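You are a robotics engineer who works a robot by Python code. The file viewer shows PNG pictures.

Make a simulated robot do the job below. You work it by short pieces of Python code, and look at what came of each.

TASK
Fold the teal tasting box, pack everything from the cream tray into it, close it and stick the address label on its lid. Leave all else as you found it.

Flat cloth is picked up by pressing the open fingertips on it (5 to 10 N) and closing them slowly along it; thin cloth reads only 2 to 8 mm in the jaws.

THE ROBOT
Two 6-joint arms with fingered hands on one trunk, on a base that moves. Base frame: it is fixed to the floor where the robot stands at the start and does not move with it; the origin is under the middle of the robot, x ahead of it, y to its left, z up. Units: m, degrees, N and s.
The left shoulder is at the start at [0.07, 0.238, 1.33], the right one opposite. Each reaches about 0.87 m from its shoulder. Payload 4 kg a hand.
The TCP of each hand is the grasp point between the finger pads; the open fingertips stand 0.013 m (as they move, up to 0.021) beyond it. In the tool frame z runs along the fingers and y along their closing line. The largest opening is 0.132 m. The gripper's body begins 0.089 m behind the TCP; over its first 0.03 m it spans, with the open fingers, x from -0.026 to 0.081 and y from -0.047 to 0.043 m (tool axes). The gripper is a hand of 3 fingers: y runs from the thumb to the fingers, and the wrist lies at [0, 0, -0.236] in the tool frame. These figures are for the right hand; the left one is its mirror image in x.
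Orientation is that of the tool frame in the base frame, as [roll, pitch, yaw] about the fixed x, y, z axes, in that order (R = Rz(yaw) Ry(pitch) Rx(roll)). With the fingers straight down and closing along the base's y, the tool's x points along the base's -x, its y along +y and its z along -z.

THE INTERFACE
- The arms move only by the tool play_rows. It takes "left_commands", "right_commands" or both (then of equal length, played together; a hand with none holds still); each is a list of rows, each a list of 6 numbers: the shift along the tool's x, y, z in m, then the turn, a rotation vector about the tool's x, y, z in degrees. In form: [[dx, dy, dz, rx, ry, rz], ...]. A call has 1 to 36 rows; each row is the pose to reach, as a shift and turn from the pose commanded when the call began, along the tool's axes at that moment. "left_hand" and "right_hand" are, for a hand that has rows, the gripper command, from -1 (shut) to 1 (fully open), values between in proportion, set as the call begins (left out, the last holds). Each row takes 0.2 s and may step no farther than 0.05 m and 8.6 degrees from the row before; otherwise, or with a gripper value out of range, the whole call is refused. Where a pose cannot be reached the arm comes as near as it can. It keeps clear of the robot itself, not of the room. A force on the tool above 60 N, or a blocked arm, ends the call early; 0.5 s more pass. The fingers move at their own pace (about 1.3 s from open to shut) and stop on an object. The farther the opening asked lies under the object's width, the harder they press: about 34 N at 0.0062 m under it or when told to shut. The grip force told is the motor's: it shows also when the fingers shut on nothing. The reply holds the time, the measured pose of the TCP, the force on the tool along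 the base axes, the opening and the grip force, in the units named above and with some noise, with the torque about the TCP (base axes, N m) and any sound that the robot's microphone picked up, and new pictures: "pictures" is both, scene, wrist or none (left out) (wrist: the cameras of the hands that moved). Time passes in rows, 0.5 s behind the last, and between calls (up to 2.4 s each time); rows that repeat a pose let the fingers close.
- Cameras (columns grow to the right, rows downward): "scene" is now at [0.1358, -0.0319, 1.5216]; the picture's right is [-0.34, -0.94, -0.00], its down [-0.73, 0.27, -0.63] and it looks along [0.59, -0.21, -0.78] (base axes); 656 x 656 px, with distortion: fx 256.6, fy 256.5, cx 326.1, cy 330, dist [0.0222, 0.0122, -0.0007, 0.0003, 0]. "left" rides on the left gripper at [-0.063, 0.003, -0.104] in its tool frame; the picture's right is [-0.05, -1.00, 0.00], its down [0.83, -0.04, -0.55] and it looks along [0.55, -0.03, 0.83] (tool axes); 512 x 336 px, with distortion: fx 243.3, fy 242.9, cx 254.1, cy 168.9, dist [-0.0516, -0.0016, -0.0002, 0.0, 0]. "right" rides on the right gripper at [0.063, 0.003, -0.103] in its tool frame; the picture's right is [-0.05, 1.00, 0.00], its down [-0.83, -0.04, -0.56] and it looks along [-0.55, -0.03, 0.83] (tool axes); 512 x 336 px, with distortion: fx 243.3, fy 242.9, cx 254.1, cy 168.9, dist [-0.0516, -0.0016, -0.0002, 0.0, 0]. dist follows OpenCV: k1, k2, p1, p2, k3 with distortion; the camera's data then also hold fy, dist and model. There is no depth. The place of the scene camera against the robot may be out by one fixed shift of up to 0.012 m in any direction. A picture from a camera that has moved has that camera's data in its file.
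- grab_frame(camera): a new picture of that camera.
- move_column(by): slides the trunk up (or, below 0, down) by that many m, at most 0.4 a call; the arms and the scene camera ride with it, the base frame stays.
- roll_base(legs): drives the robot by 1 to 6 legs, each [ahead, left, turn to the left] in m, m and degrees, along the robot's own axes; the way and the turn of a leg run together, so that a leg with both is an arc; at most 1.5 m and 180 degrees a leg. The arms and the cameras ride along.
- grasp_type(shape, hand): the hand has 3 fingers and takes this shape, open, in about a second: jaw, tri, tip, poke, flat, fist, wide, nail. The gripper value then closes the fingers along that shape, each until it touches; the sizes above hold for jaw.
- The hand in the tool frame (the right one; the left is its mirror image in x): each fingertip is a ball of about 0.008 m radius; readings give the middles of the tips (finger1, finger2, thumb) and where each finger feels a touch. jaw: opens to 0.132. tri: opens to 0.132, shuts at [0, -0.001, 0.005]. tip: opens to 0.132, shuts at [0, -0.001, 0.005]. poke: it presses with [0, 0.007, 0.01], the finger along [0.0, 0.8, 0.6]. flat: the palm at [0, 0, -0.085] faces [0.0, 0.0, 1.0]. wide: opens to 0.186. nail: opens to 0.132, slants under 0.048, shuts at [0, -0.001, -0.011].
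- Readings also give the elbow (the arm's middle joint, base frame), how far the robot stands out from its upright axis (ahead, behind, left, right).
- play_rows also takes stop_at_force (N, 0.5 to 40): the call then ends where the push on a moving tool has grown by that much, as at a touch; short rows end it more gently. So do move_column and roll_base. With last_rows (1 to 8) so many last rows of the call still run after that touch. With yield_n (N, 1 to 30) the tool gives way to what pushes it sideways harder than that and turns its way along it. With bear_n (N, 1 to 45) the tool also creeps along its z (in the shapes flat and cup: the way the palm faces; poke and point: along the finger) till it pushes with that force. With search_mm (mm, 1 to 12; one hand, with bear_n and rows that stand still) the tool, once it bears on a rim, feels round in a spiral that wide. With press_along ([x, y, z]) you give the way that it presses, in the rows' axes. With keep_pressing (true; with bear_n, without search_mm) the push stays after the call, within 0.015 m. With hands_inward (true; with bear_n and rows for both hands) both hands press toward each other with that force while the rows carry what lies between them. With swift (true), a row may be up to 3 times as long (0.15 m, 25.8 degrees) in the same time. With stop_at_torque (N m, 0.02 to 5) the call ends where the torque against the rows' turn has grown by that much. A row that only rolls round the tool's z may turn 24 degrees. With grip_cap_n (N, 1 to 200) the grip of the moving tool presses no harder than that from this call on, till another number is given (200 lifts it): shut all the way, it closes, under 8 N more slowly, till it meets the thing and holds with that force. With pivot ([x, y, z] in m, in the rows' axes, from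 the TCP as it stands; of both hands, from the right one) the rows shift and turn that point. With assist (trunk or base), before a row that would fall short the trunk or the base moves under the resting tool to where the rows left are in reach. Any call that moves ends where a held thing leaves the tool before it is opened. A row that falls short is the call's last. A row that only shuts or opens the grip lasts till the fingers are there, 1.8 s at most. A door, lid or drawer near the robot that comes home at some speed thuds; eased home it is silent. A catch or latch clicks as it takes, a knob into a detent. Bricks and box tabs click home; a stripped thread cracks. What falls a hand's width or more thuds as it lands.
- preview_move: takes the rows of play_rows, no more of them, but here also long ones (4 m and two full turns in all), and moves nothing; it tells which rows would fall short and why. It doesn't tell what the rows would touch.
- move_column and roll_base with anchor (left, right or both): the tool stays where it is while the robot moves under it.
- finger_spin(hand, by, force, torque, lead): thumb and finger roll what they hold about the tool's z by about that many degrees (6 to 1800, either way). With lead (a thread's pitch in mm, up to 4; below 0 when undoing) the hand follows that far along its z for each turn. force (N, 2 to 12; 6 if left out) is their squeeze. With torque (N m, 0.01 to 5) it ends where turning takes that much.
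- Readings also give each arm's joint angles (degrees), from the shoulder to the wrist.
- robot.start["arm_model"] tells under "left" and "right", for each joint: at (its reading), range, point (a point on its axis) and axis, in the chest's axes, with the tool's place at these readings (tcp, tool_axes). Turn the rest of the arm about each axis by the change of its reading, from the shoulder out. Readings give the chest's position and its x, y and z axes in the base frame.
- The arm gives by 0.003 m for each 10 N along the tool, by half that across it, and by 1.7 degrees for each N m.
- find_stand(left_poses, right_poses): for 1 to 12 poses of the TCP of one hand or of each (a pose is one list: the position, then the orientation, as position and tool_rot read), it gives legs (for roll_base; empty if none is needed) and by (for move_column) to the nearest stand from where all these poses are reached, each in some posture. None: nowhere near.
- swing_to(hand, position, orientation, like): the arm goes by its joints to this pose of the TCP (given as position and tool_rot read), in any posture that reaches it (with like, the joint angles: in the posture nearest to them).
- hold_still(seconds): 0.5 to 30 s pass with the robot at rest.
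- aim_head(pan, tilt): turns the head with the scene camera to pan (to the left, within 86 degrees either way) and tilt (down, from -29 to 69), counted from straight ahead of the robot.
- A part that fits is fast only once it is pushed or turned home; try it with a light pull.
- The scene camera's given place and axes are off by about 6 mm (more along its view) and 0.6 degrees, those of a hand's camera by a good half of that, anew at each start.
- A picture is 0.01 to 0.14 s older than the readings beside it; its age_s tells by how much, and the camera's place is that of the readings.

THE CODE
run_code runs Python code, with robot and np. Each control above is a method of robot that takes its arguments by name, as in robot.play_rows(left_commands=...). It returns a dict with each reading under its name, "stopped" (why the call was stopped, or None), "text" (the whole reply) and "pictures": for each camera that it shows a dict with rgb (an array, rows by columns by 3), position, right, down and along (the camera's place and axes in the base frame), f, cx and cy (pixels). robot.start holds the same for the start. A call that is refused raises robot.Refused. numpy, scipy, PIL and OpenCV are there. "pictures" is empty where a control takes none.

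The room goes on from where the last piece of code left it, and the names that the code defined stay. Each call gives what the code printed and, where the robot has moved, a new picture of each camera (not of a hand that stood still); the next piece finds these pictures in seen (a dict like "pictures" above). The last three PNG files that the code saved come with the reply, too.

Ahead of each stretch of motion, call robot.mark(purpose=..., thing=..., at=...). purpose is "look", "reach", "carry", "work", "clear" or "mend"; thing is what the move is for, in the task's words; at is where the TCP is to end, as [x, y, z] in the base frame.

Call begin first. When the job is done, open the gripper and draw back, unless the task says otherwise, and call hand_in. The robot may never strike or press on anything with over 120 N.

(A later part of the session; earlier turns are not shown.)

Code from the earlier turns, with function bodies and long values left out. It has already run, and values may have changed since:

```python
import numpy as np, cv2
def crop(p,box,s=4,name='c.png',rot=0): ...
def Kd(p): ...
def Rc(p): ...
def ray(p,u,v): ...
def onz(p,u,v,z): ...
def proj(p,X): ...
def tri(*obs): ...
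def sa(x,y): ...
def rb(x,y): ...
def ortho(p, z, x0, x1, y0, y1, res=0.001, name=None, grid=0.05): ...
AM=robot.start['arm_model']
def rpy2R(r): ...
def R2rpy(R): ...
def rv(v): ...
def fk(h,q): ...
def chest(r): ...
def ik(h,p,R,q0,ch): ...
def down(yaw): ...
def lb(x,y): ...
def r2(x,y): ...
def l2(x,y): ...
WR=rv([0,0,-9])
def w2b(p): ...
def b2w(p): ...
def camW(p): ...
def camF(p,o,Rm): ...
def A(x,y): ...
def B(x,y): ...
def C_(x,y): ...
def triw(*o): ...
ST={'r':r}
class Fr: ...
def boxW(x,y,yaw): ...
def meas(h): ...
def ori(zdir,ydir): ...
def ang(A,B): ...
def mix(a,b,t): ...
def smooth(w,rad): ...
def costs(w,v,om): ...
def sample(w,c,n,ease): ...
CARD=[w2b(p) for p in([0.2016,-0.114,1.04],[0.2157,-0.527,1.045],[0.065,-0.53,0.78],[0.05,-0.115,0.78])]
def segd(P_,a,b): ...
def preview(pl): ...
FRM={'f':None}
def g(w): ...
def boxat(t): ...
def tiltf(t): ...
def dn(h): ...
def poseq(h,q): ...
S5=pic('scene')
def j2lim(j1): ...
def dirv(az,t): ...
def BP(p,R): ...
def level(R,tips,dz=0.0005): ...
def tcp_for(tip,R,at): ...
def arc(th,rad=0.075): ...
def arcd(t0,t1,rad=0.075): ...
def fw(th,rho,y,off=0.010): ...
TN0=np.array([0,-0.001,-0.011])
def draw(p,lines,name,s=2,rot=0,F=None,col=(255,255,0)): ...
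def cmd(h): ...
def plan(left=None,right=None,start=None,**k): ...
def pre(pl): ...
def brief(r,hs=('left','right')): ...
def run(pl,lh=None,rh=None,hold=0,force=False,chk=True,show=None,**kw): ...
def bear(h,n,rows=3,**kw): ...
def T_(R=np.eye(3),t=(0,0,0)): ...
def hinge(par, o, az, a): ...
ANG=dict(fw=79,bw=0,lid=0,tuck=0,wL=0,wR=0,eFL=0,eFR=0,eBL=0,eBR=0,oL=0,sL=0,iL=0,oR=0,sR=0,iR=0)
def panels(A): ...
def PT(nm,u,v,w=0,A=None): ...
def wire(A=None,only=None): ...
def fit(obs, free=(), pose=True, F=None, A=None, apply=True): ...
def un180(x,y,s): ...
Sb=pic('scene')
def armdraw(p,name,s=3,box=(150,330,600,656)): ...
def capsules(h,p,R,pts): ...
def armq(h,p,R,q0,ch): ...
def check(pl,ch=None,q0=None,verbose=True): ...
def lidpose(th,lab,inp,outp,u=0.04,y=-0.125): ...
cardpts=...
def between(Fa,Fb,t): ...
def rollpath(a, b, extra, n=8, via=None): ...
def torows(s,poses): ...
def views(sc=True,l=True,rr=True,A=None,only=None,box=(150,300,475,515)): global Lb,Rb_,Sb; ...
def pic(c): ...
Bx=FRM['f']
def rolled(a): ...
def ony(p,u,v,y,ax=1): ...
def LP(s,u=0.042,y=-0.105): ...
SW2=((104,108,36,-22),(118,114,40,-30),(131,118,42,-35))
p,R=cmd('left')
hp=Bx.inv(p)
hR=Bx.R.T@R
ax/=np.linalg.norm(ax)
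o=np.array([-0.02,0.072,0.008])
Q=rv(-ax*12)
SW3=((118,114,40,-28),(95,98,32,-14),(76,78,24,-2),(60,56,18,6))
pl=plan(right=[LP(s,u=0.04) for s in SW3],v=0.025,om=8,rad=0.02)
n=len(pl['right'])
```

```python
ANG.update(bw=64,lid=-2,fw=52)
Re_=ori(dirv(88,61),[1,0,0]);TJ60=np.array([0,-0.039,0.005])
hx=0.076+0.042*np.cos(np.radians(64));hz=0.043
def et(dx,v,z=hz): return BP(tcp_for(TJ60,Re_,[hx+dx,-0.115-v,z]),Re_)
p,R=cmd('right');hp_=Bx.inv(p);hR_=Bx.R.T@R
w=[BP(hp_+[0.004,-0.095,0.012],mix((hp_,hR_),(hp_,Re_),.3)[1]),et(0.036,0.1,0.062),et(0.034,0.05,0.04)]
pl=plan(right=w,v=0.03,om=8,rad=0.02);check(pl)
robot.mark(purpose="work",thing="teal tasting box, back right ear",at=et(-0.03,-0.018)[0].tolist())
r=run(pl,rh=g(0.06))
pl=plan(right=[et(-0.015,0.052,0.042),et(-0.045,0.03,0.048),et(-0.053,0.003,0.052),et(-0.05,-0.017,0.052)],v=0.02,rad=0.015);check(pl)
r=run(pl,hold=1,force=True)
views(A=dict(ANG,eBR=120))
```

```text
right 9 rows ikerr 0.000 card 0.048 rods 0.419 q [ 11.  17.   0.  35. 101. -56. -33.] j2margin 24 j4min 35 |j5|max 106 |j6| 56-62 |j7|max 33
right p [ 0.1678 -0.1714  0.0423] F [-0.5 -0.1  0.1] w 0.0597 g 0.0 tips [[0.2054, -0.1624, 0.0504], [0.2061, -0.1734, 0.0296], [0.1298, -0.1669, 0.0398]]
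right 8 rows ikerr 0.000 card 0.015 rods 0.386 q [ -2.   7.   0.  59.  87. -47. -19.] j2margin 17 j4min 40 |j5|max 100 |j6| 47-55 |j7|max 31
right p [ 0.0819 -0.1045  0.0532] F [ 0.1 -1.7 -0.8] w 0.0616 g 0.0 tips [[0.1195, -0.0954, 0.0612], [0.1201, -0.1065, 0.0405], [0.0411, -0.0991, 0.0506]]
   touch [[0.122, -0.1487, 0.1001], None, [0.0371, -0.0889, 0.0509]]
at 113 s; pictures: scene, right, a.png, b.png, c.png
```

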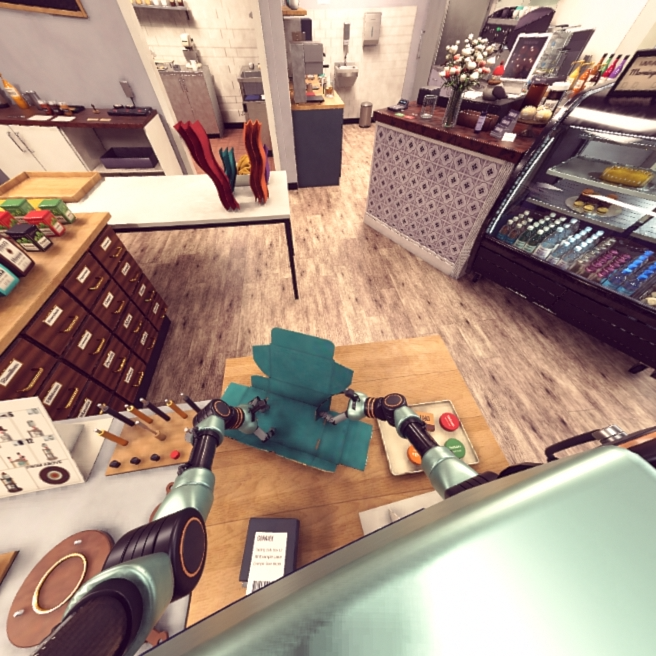

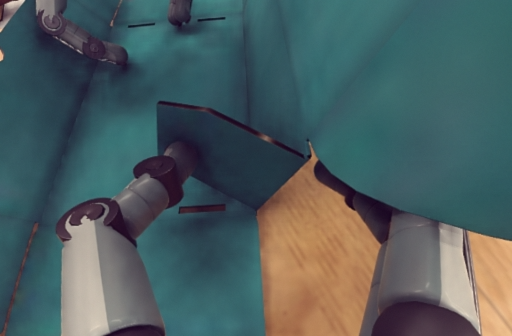

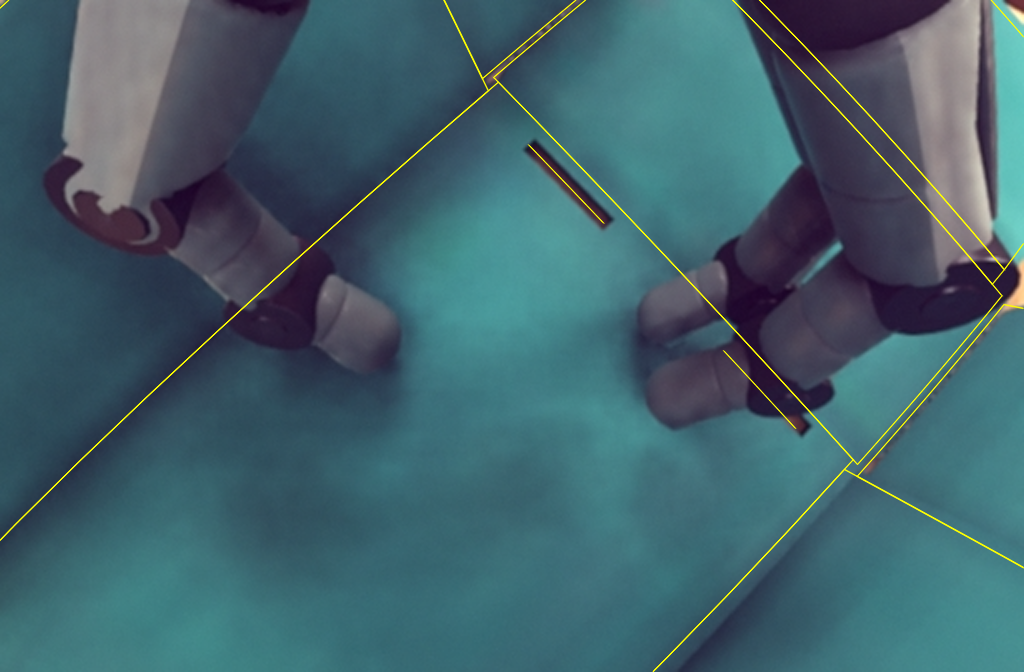

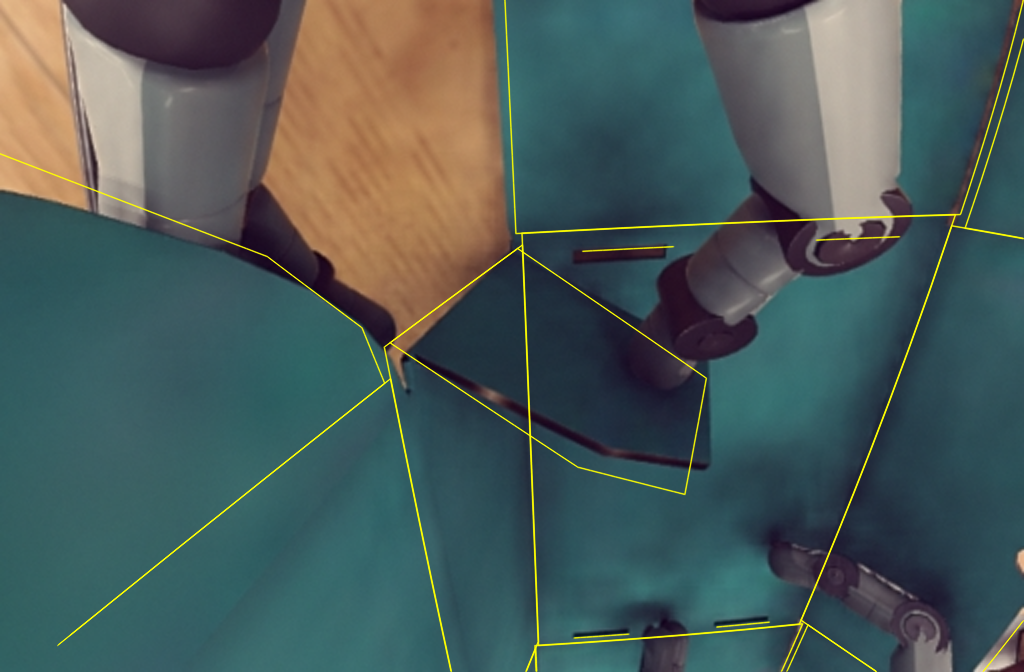

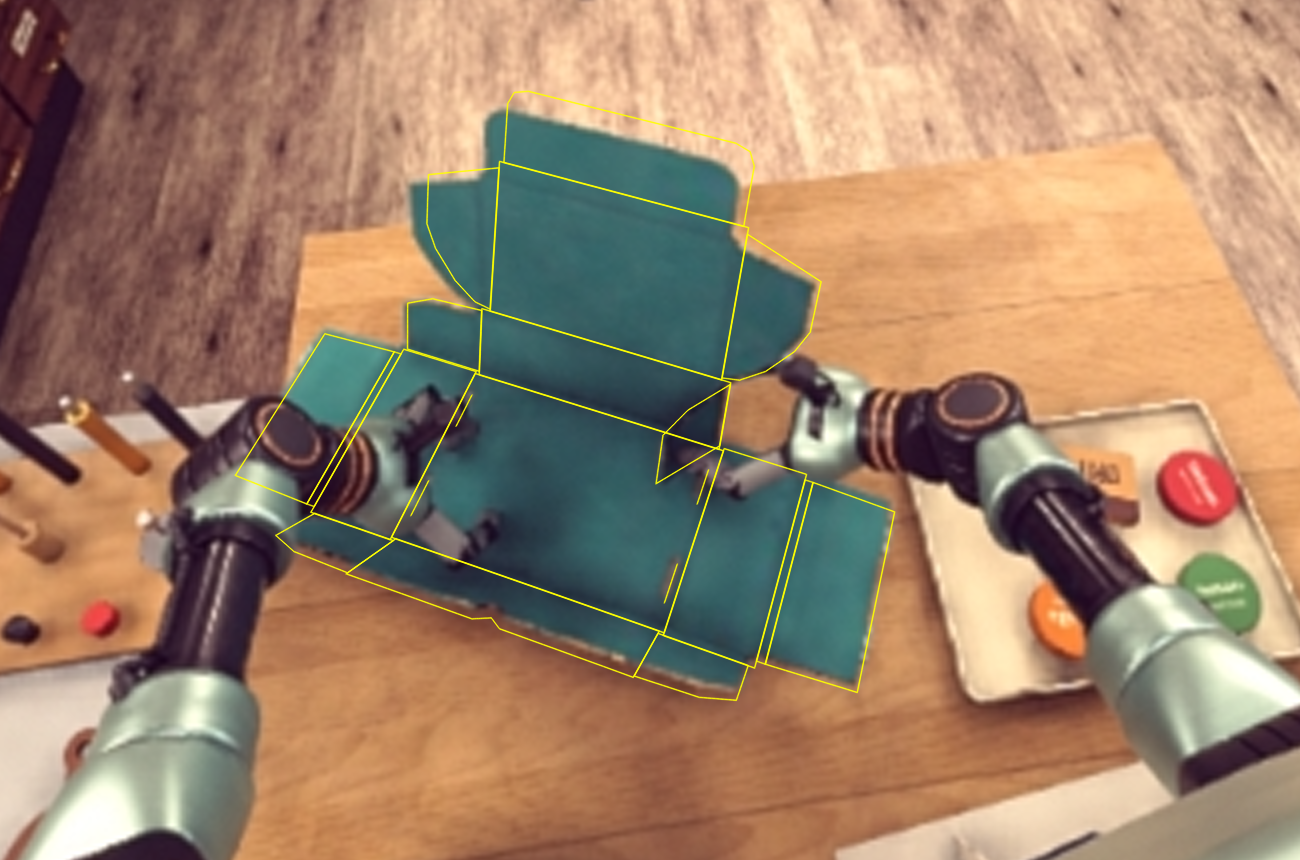

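```python
crop(Sb,(330,440,540,580),6,'b.png');crop(S5,(330,440,540,580),6,'a.png')
r=ST['r'];print(r['right_joint angles'],b2w(r['right_elbow']),r['chest position'])
c,C=chest(r);a,b,pts=fk('right',r['right_joint angles']);print(b2w(pts@C.T+c))
print(b2w(onz(Sb,358.5,514,0.783)))
```

```text
[-2.5, 7.4, 0.0, 60.1, 87.6, -46.8, -19.3] [ 0.1795 -0.2548  1.1401] [0.5049, -0.3355, 1.4585]
[[ 0.1343 -0.1469  1.4593]
 [ 0.1486 -0.2152  1.4594]
 [ 0.1474 -0.2282  1.3641]
 [ 0.1742 -0.2523  1.1407]
 [ 0.2442 -0.2478  1.0623]
 [ 0.4249 -0.2241  0.9491]
 [ 0.4474 -0.1815  0.9225]]
[ 0.218  -0.0873  0.783 ]
at 113 s; pictures: b.png, a.png
```

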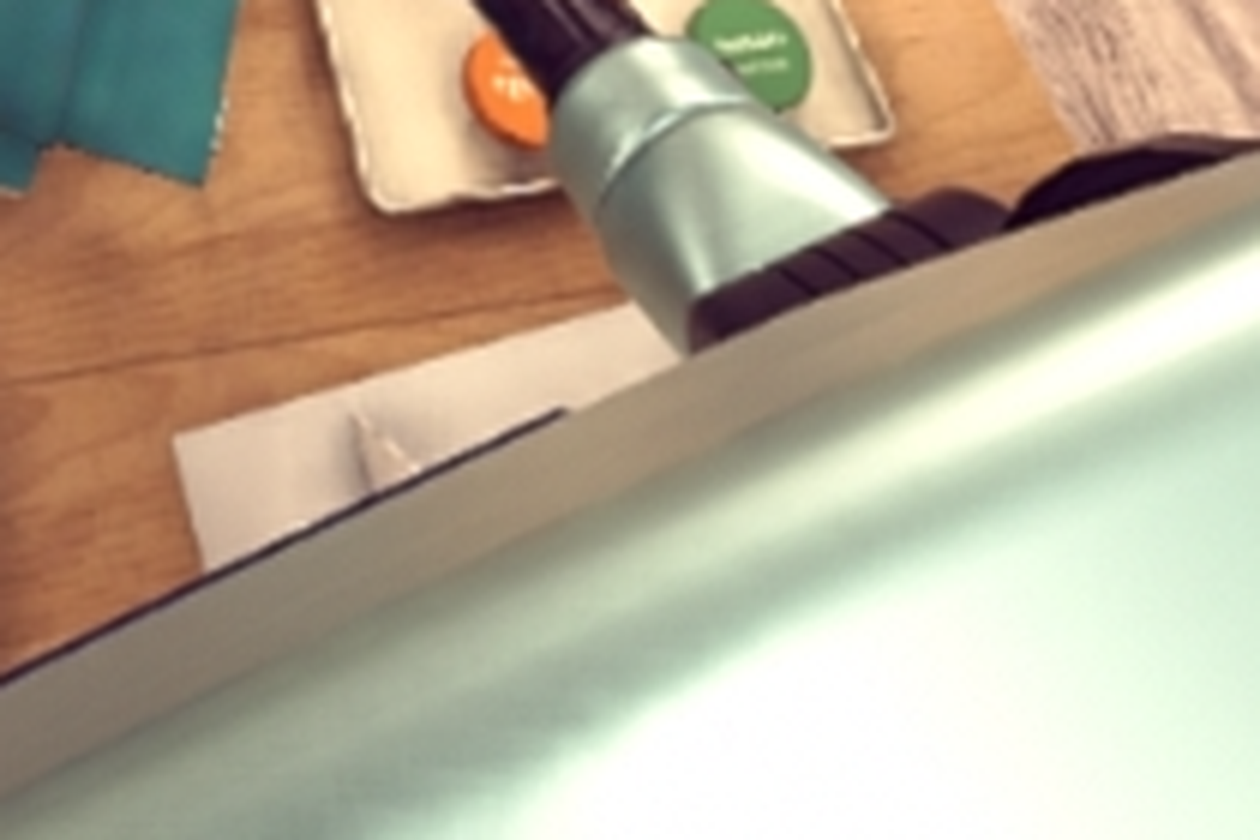

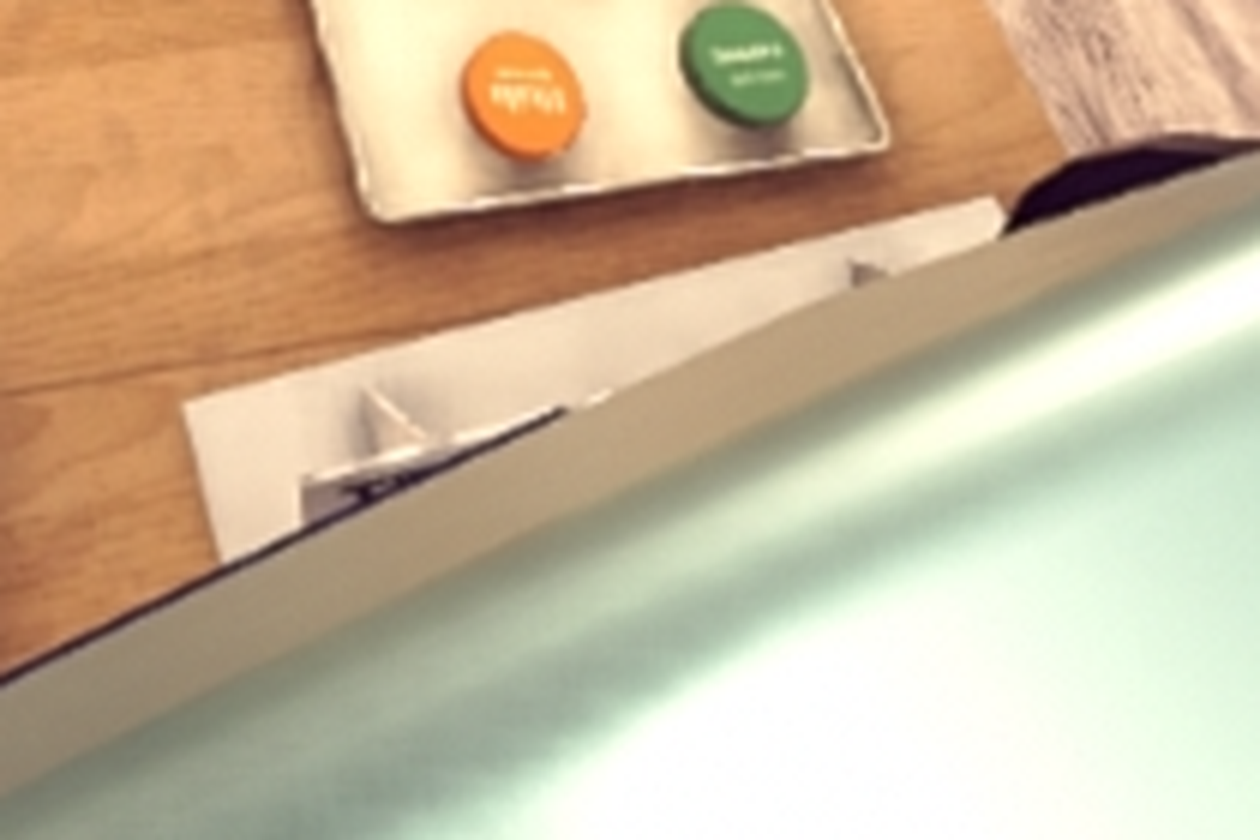

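```python
MISHAP=['right forearm nudged the instruction card about 1.7 cm']
dW=WR@np.array([-0.017,0.003,0]);CARD=[c_+dW for c_ in CARD];cardpts=cardpts+dW
def capsules(h,p,R,pts):
    cam=p+R@np.array([.072 if h=='right' else -.072,0,-.112]);u=(pts[5]-pts[4]);u/=np.linalg.norm(u)
    return [(pts[1],pts[3],.055),(pts[4]-u*.09,pts[4]+u*.03,.052),(pts[4],pts[5],.042),(pts[5],p-R[:,2]*.11,.05),(p-R[:,2]*.11,p,.04),(cam,cam+[0,0,1e-3],.028)]
check({'right':[cmd('right')]})
p,R=cmd('right');hp_=Bx.inv(p);hR_=Bx.R.T@R
pl=plan(right=[BP(hp_+[0.012,0,0],hR_)],v=0.005,ease=False);check(pl)
r=run(pl,rh=g(0.03),hold=2,force=True,chk=False)
views(A=dict(ANG,eBR=141),l=False)
```

```text
right 1 rows ikerr 0.000 card 0.000 rods 0.386 q [ -2.   7.   0.  59.  88. -47. -19.] j2margin 17 j4min 59 |j5|max 88 |j6| 47-47 |j7|max 19
right 3 rows ikerr 0.000 card 0.002 rods 0.387 q [  0.   8.   0.  57.  88. -47. -20.] j2margin 17 j4min 57 |j5|max 88 |j6| 47-47 |j7|max 20
right p [ 0.0962 -0.1045  0.0547] Fmean [-1.23 -1.59 -0.05] w 0.0281 g 5.2 tips [[0.1166, -0.0948, 0.0628], [0.1155, -0.1077, 0.0424], [0.0739, -0.1018, 0.0529]]
   touch [[0.1308, -0.1496, 0.1006], None, [0.0787, -0.095, 0.0503]]
at 115 s; pictures: scene, right, b.png, c.png
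```

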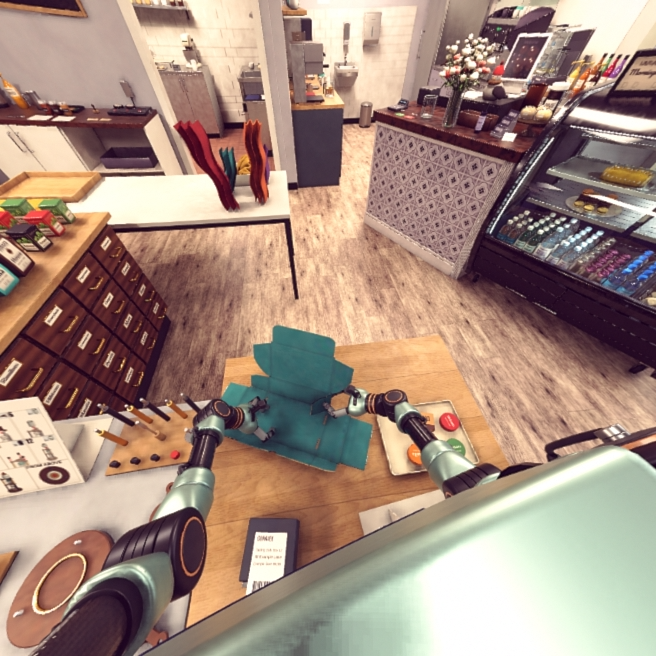

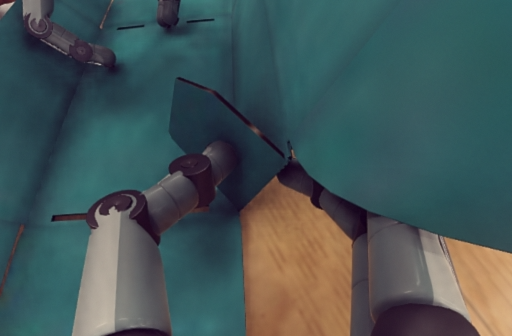

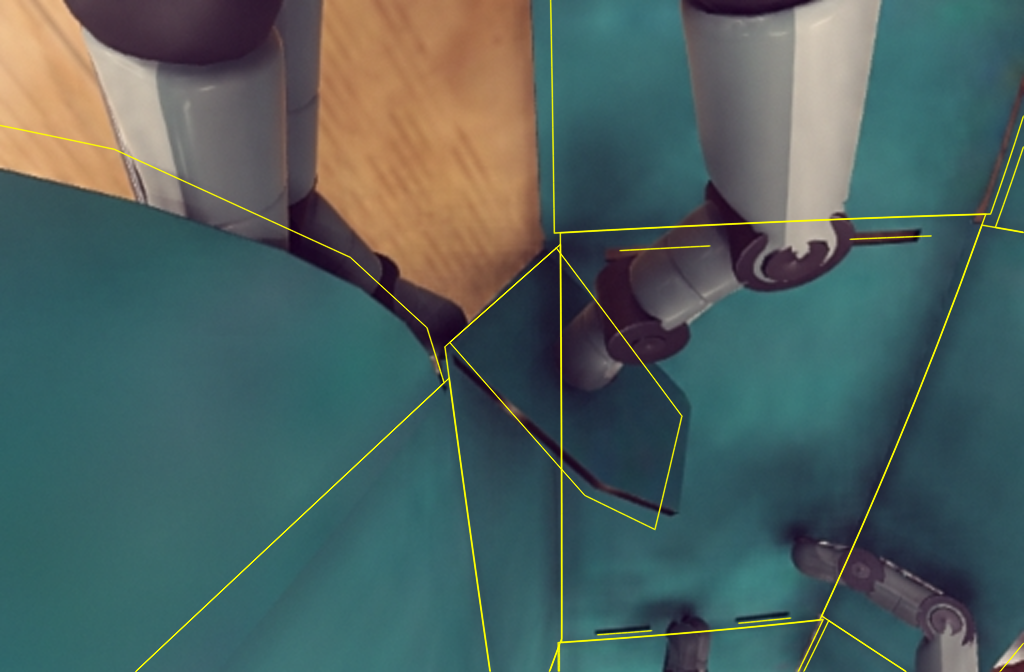

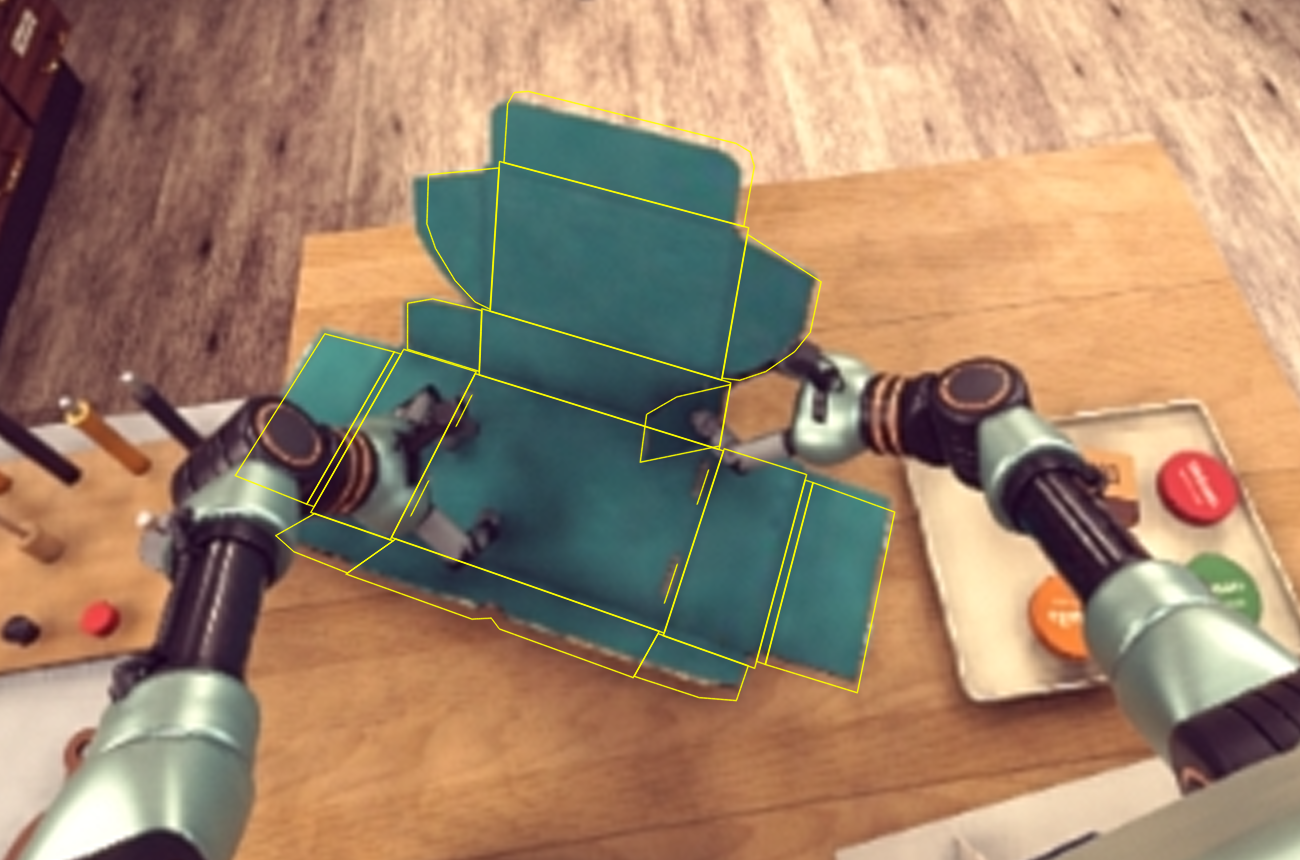

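```python
r=run({'right':[cmd('right')]*2},rh=g(0.018),force=True,chk=False)
robot.mark(purpose="clear",thing="teal tasting box, back right ear",at=Bx.p([0.11,-0.22,0.12]).tolist())
p,R=cmd('right');hp_=Bx.inv(p)
w=[BP([0.10,-0.125,0.06],ori(dirv(98,58),[1,0,0])),BP([0.102,-0.175,0.075],ori(dirv(108,52),[1,0,0])),BP([0.105,-0.235,0.13],ori(dirv(115,42),[1,0,0]))]
pl=plan(right=w,v=0.022,om=6,rad=0.015);check(pl)
q=ST['r']['right_joint angles']
print([round(armq('right',p,R,q,chest(ST['r']))[2],3) for p,R in pl['right']])
r=run(pl,rh=g(0.06),force=True,chk=False)
views(A=dict(ANG,eBR=88),l=False)
```

```text
right p [ 0.0959 -0.1038  0.0546] Fmean [ 0.35 -0.49  0.84] w 0.0157 g 4.2 tips [[0.1088, -0.0946, 0.0637], [0.1066, -0.107, 0.0423], [0.0831, -0.1019, 0.0541]]
   touch [[0.1032, -0.0948, 0.0648], None, [0.0898, -0.0988, 0.0511]]
right 9 rows ikerr 0.000 card 0.013 rods 0.397 q [ -6.  27.   0.  83.  71. -75.  18.] j2margin 19 j4min 56 |j5|max 86 |j6| 50-75 |j7|max 18
[np.float64(0.013), np.float64(0.023), np.float64(0.028), np.float64(0.031), np.float64(0.034), np.float64(0.036), np.float64(0.041), np.float64(0.047), np.float64(0.051)]
right p [ 0.1053 -0.2354  0.1297] F [0.1 0.8 0.2] w 0.0595 g 0.0 tips [[0.1405, -0.2162, 0.125], [0.1396, -0.235, 0.1103], [0.0667, -0.2396, 0.1348]]
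at 118 s; pictures: scene, right, b.png, c.png
```

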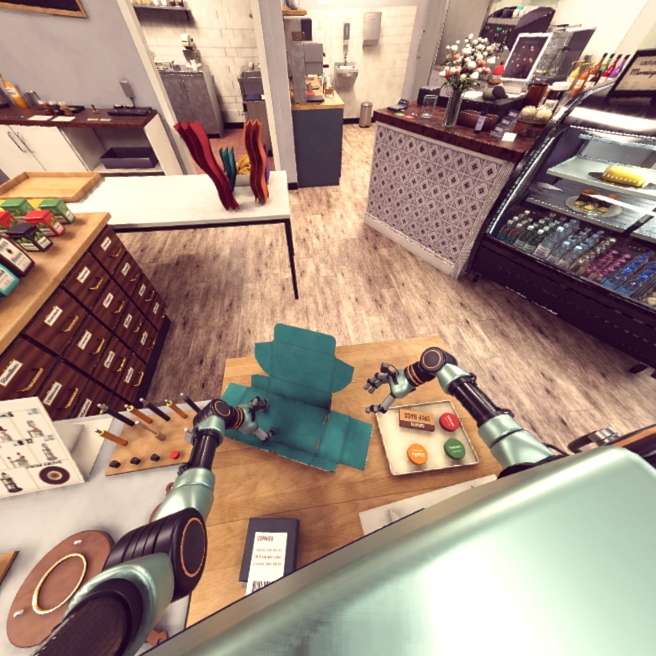

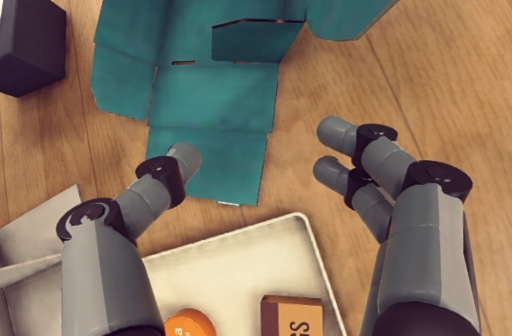

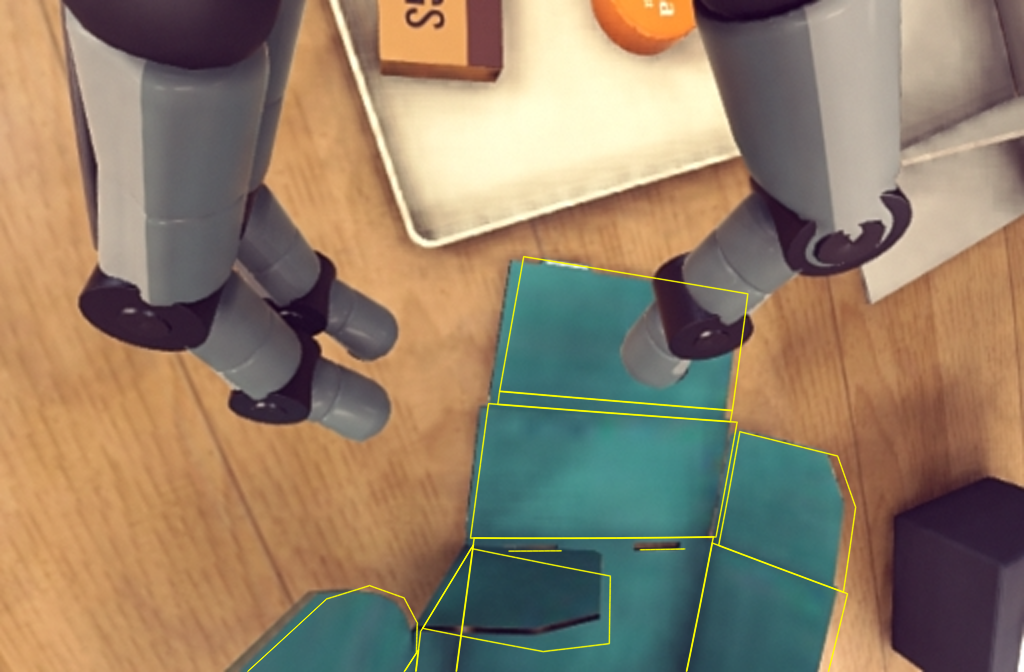

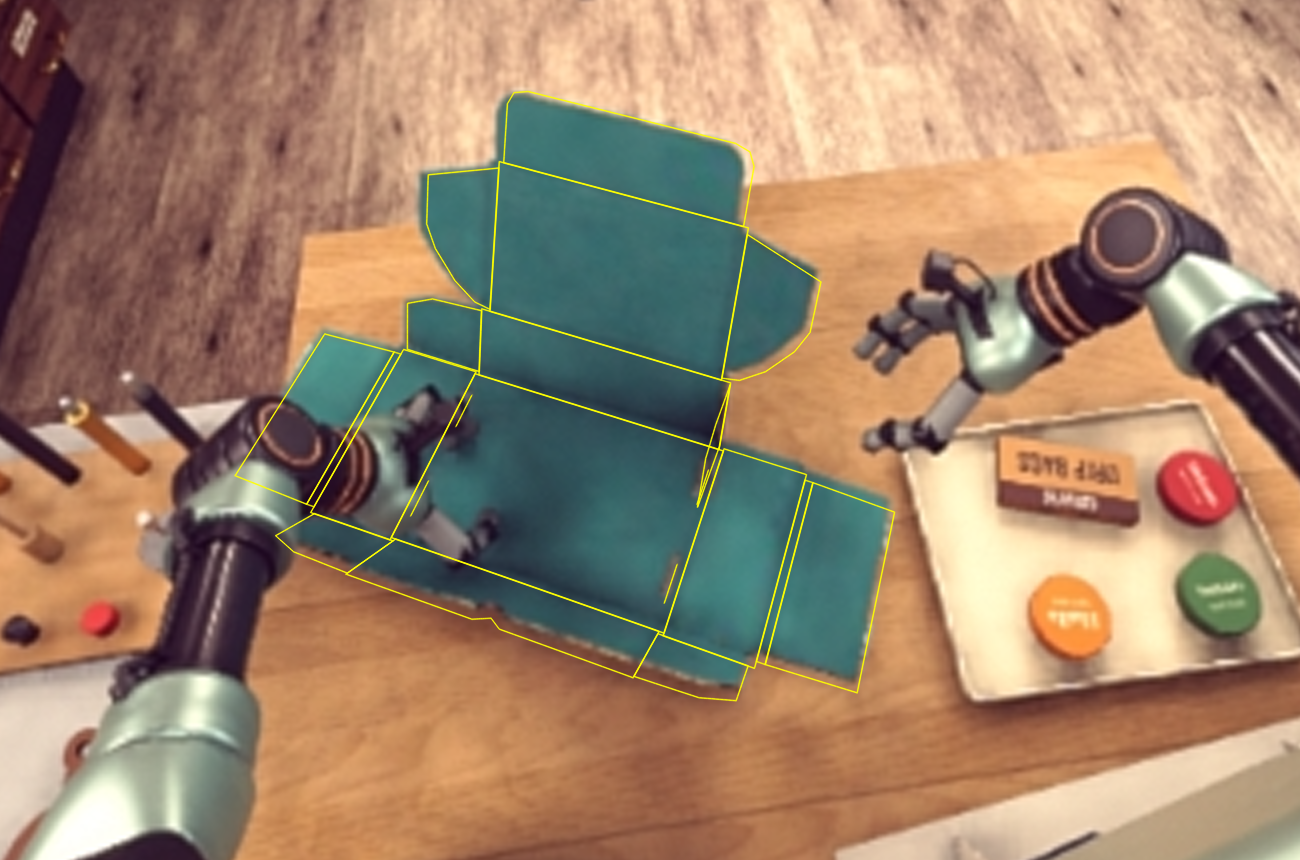

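```python
import inspect
ANG['eBR']=78; ANG['fw']=56
views()
```

```text
at 118 s; pictures: a.png, b.png, c.png
```

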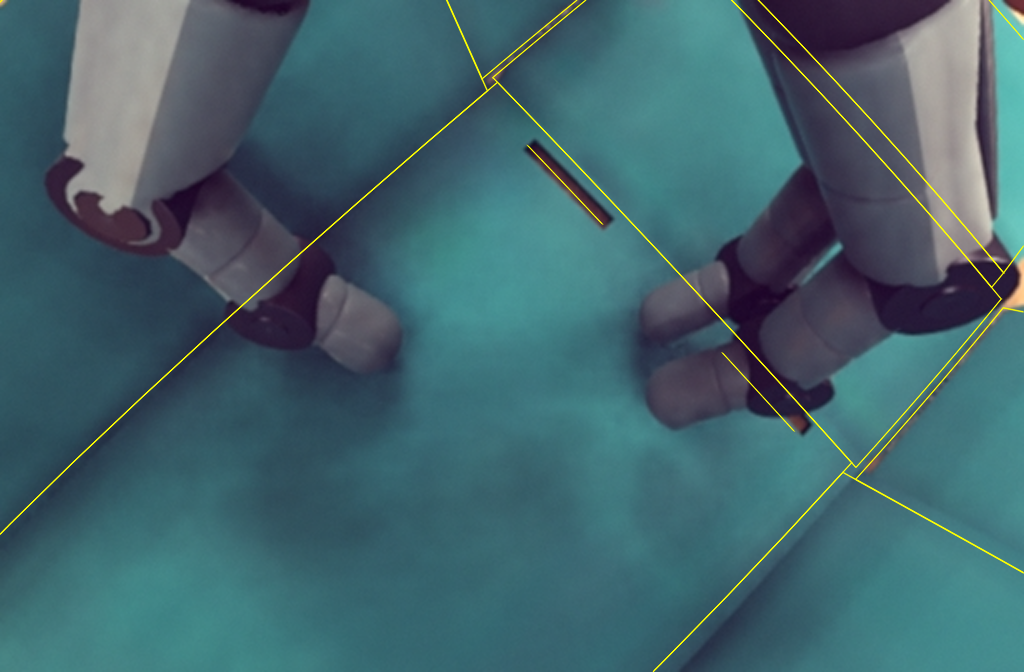

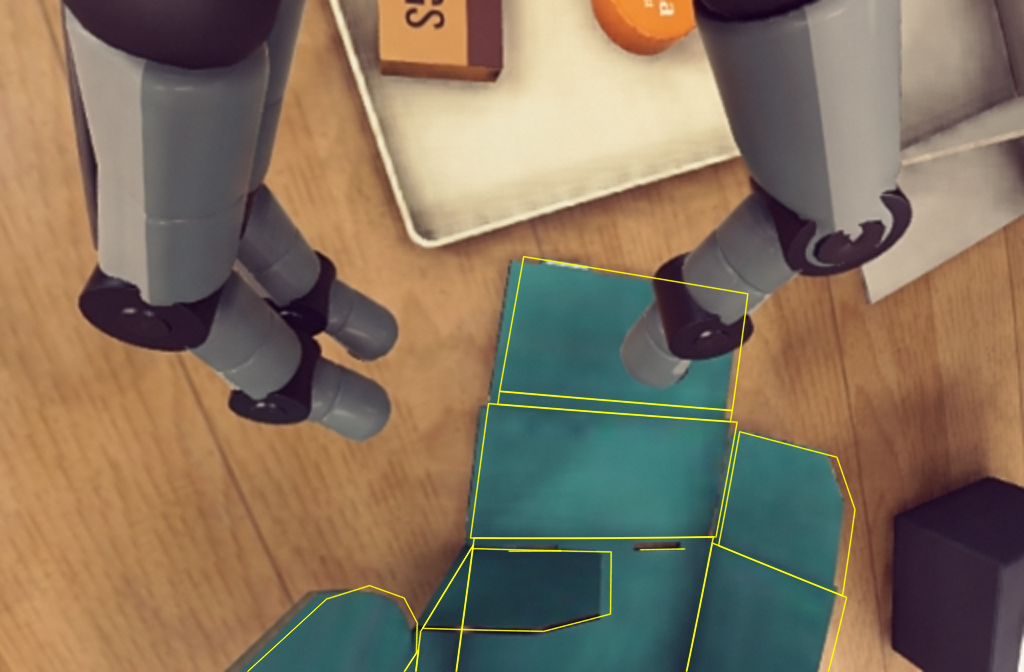

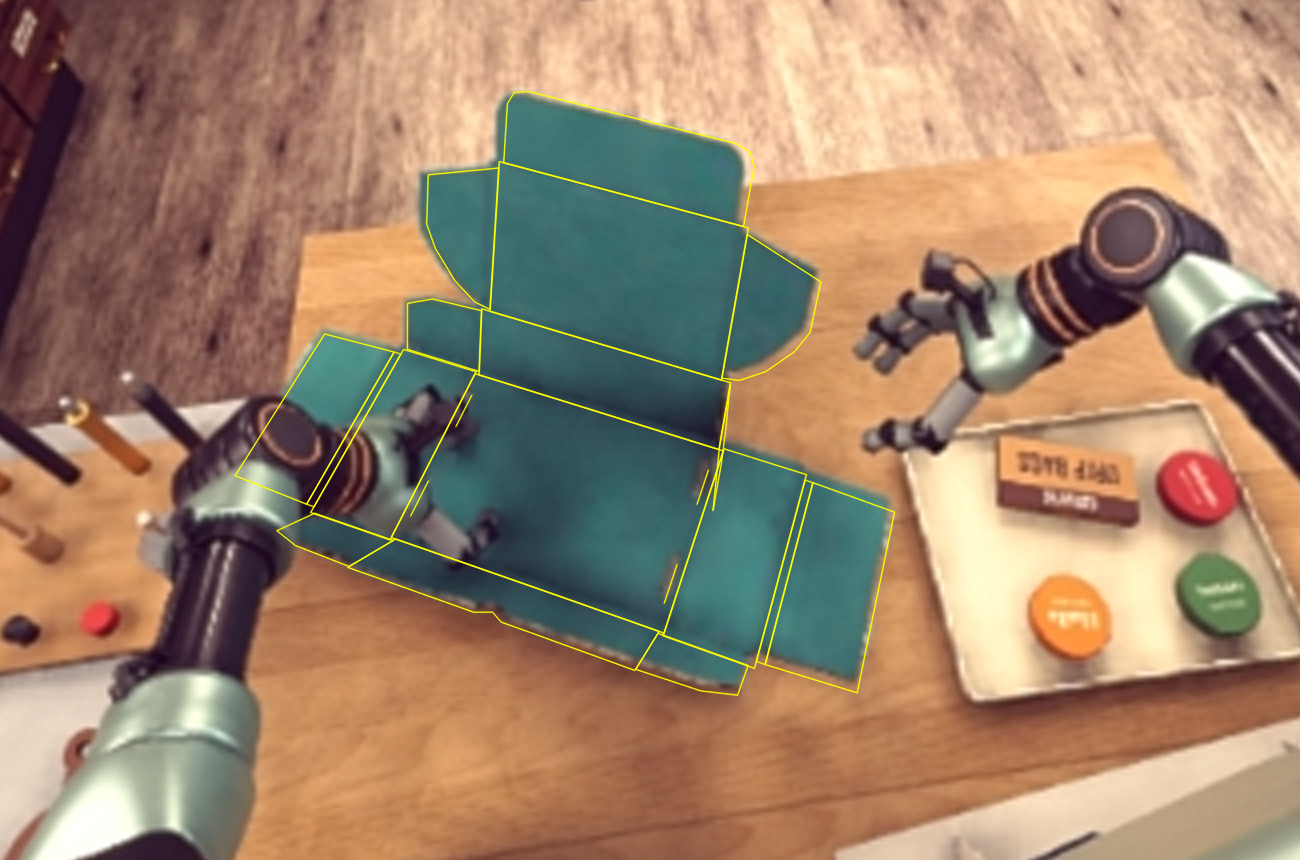

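```python
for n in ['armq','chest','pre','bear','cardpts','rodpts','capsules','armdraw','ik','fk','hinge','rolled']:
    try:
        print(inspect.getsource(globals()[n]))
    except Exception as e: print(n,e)
print(CARD, [m for m in dir(Fr) if not m.startswith('__')])
crop(pic('scene'),(0,0,656,656),2,'c.png')
```

```text
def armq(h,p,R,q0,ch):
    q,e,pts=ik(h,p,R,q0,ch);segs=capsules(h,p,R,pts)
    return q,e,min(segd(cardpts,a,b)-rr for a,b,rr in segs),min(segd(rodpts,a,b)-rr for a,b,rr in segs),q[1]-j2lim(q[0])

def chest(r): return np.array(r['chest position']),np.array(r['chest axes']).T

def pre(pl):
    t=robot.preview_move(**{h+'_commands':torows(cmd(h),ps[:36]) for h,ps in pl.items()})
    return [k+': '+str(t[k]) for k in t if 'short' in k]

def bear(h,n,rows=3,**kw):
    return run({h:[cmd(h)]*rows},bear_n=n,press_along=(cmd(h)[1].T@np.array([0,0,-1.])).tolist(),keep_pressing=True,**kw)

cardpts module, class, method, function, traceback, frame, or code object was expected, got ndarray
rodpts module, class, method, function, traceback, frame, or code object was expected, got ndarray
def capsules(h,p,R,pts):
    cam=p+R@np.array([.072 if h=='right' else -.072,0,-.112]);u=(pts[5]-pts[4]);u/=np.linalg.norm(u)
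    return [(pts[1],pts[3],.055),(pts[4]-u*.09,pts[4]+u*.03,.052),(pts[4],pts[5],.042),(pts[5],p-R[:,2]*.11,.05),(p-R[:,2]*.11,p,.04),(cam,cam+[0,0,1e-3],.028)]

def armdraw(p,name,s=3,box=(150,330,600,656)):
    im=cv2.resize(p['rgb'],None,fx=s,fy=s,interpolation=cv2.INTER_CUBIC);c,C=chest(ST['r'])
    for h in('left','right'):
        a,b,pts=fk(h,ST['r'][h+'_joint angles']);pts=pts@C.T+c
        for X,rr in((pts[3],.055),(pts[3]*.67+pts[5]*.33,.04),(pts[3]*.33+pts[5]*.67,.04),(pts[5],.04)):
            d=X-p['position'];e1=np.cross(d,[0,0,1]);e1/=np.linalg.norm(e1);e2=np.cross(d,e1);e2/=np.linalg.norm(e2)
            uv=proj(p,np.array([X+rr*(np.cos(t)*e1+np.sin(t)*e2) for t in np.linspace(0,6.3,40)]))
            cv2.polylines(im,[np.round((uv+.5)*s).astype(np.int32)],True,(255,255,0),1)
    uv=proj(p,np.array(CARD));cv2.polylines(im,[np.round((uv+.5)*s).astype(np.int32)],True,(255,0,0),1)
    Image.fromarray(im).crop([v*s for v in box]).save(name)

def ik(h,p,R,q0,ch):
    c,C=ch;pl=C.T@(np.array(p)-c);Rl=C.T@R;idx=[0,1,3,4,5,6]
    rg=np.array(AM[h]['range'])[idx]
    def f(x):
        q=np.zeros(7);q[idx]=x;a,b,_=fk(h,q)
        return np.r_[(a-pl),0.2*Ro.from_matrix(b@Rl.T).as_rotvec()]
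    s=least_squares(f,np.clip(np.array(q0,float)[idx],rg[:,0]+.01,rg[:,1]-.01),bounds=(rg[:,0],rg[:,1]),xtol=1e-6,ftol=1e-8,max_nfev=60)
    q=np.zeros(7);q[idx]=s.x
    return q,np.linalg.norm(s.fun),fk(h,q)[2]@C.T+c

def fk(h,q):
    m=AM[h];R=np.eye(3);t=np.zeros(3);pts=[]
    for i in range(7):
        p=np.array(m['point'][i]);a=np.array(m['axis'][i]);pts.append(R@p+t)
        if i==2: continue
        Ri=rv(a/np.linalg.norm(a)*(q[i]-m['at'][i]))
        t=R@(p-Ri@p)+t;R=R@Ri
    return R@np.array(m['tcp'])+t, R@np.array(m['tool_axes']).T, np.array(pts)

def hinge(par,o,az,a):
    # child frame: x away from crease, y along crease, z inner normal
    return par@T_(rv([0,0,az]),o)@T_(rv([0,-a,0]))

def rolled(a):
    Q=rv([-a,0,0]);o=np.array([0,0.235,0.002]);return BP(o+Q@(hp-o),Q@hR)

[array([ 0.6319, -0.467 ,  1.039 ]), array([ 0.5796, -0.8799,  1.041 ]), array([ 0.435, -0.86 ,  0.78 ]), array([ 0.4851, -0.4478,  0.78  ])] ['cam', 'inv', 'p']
at 118 s; pictures: c.png
```

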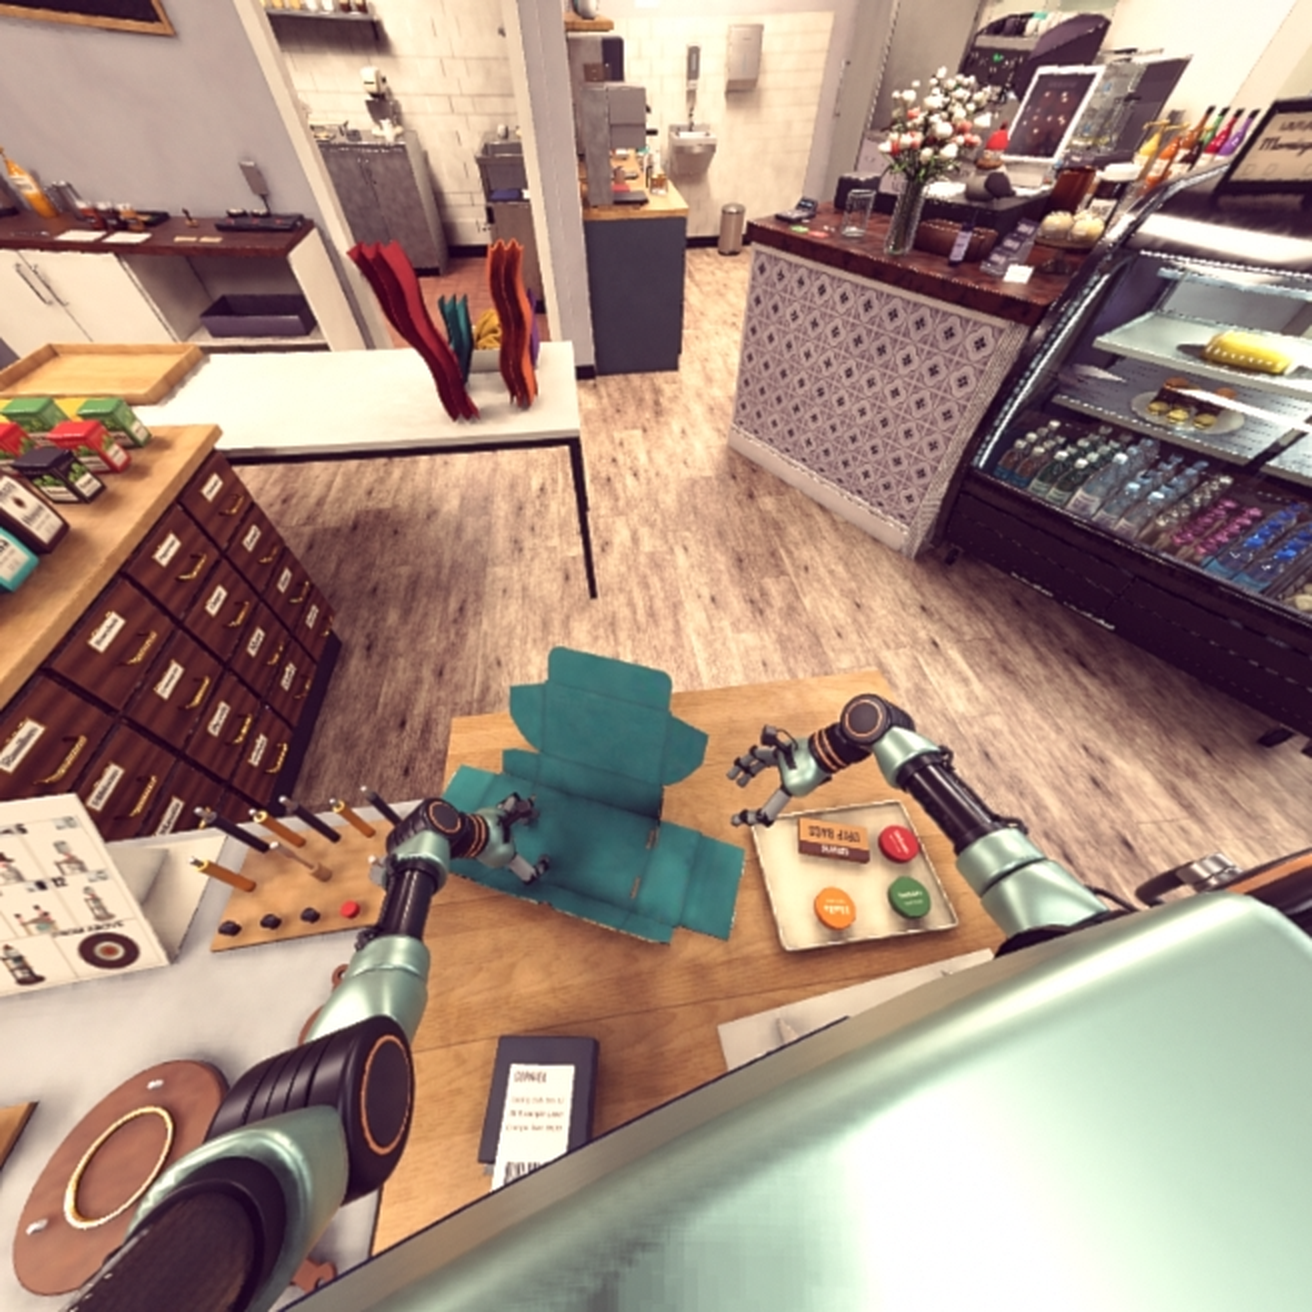

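```python
P2=boxW(0.495,0.05,22)
def wallpose(th,rho,y,tilt,thh=None,F=None,at=TN0):
    F=F or FRM['f'];t=np.radians(th if thh is None else thh);s=np.radians(tilt)
    z=np.cos(s)*np.array([np.cos(t),0,-np.sin(t)])+np.sin(s)*np.array([0,-1.,0]);R=ori(z,[np.sin(t),0,np.cos(t)])
    p=tcp_for(at,R,fw(th,rho,y,0));return F.p(p),F.R@R
ch=chest(ST['r']);q0=ST['r']['left_joint angles']
for y in(0.035,0.05,0.07):
  for tilt in(40,50):
    o=[]
    for th,thh,F in((56,56,Bx),(85,95,P2)):
        p,R=wallpose(th,0.053,y,tilt,thh,F);q,e,cd,rd,jm=armq('left',p,R,q0,ch);o.append('q %s e %.3f rod %.3f jm %.0f'%(q.round(0),e,rd,jm))
    print(y,tilt,o)
# right hand candidates at pose 2
q0=ST['r']['right_joint angles']
def rq(p,R,F=P2,h='right',q=None):
    q,e,cd,rd,jm=armq(h,F.p(p),F.R@R,ST['r'][h+'_joint angles'] if q is None else q,ch);return 'q %s e %.3f card %.3f rod %.3f jm %.0f'%(q.round(0),e,cd,rd,jm)
for t in(20,30,40,50):
    R=ori(dirv(90,t),[1,0,0]);print('ear',t,rq([-0.15,-0.165,0.05],R),'|',rq([-0.065,-0.09,0.05],R))
for nm,p,t in(('hook',[0,-0.24,0.03],25),('vert',[0,-0.10,0.14],40),('over',[0,-0.06,0.13],45),('half',[0,-0.10,0.07],20),('pinch',[0,-0.115,0.03],0),('pinch',[0,-0.115,0.03],8)):
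    R=ori(dirv(90,t),[0,1,0]);print(nm,t,rq(p,R))
print(AM['right']['range'])
```

```text
0.035 40 ['q [ 11.   2.   0.  49.  54. -76. -73.] e 0.000 rod 0.135 jm 11', 'q [ -3. -15.   0.  70.  27. -68.   1.] e 0.000 rod 0.235 jm -6']
0.035 50 ['q [ 31.   3.   0.  11.  60. -76. -90.] e 0.001 rod 0.103 jm 15', 'q [ -2. -11.   0.  65.  43. -65.  -8.] e 0.000 rod 0.223 jm -2']
0.05 40 ['q [ 14.   3.   0.  46.  56. -76. -74.] e 0.000 rod 0.125 jm 12', 'q [ -3. -14.   0.  72.  29. -69.   0.] e 0.000 rod 0.231 jm -4']
0.05 50 ['q [ 32.   4.   0.  11.  60. -77. -90.] e 0.005 rod 0.099 jm 16', 'q [ -2. -10.   0.  66.  45. -66.  -8.] e 0.000 rod 0.220 jm -0']
0.07 40 ['q [ 17.   4.   0.  40.  57. -76. -77.] e 0.000 rod 0.112 jm 14', 'q [ -4. -11.   0.  74.  31. -70.  -0.] e 0.000 rod 0.225 jm -2']
0.07 50 ['q [ 33.   5.   0.  11.  60. -77. -90.] e 0.010 rod 0.094 jm 18', 'q [ -3.  -7.   0.  68.  47. -68.  -8.] e 0.000 rod 0.216 jm 2']
ear 20 q [ -8.  12.   0.  86.  32. -83. -14.] e 0.000 card 0.014 rod 0.511 jm 22 | q [  4.  -1.   0.  74.  19. -83. -13.] e 0.000 card 0.023 rod 0.400 jm 8
ear 30 q [ -5.  16.   0.  78.  46. -82. -20.] e 0.000 card 0.020 rod 0.522 jm 26 | q [  7.   3.   0.  67.  33. -82. -17.] e 0.000 card 0.032 rod 0.411 jm 13
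ear 40 q [ -1.  19.   0.  68.  58. -84. -27.] e 0.000 card 0.029 rod 0.522 jm 28 | q [ 11.   7.   0.  57.  46. -82. -24.] e 0.000 card 0.049 rod 0.411 jm 16
ear 50 q [  5.  19.   0.  53.  67. -87. -37.] e 0.000 card 0.044 rod 0.522 jm 29 | q [ 17.   9.   0.  42.  57. -83. -34.] e 0.000 card 0.079 rod 0.411 jm 18
hook 25 q [  40.   13.    0.   11.   37.  -65. -129.] e 0.005 card 0.204 rod 0.515 jm 28
vert 40 q [  18.    7.    0.   65.   46.  -93. -104.] e 0.000 card 0.091 rod 0.386 jm 16
over 45 q [  18.    4.    0.   60.   48.  -91. -106.] e 0.000 card 0.087 rod 0.351 jm 13
half 20 q [  17.   -1.    0.   62.   19.  -83. -103.] e 0.000 card 0.074 rod 0.386 jm 8
pinch 0 q [ 17.  -8.   0.  56.  -8. -73. -95.] e 0.000 card 0.070 rod 0.390 jm 1
pinch 8 q [  18.   -5.    0.   55.    4.  -74. -100.] e 0.000 card 0.076 rod 0.400 jm 5
[[-66.0, 170.0], [-23.0, 147.0], [0.0, 0.0], [2.0, 144.0], [-164.0, 164.0], [-115.0, 115.0], [-172.0, 172.0]]
at 118 s; pictures: none, as the robot has not moved
```

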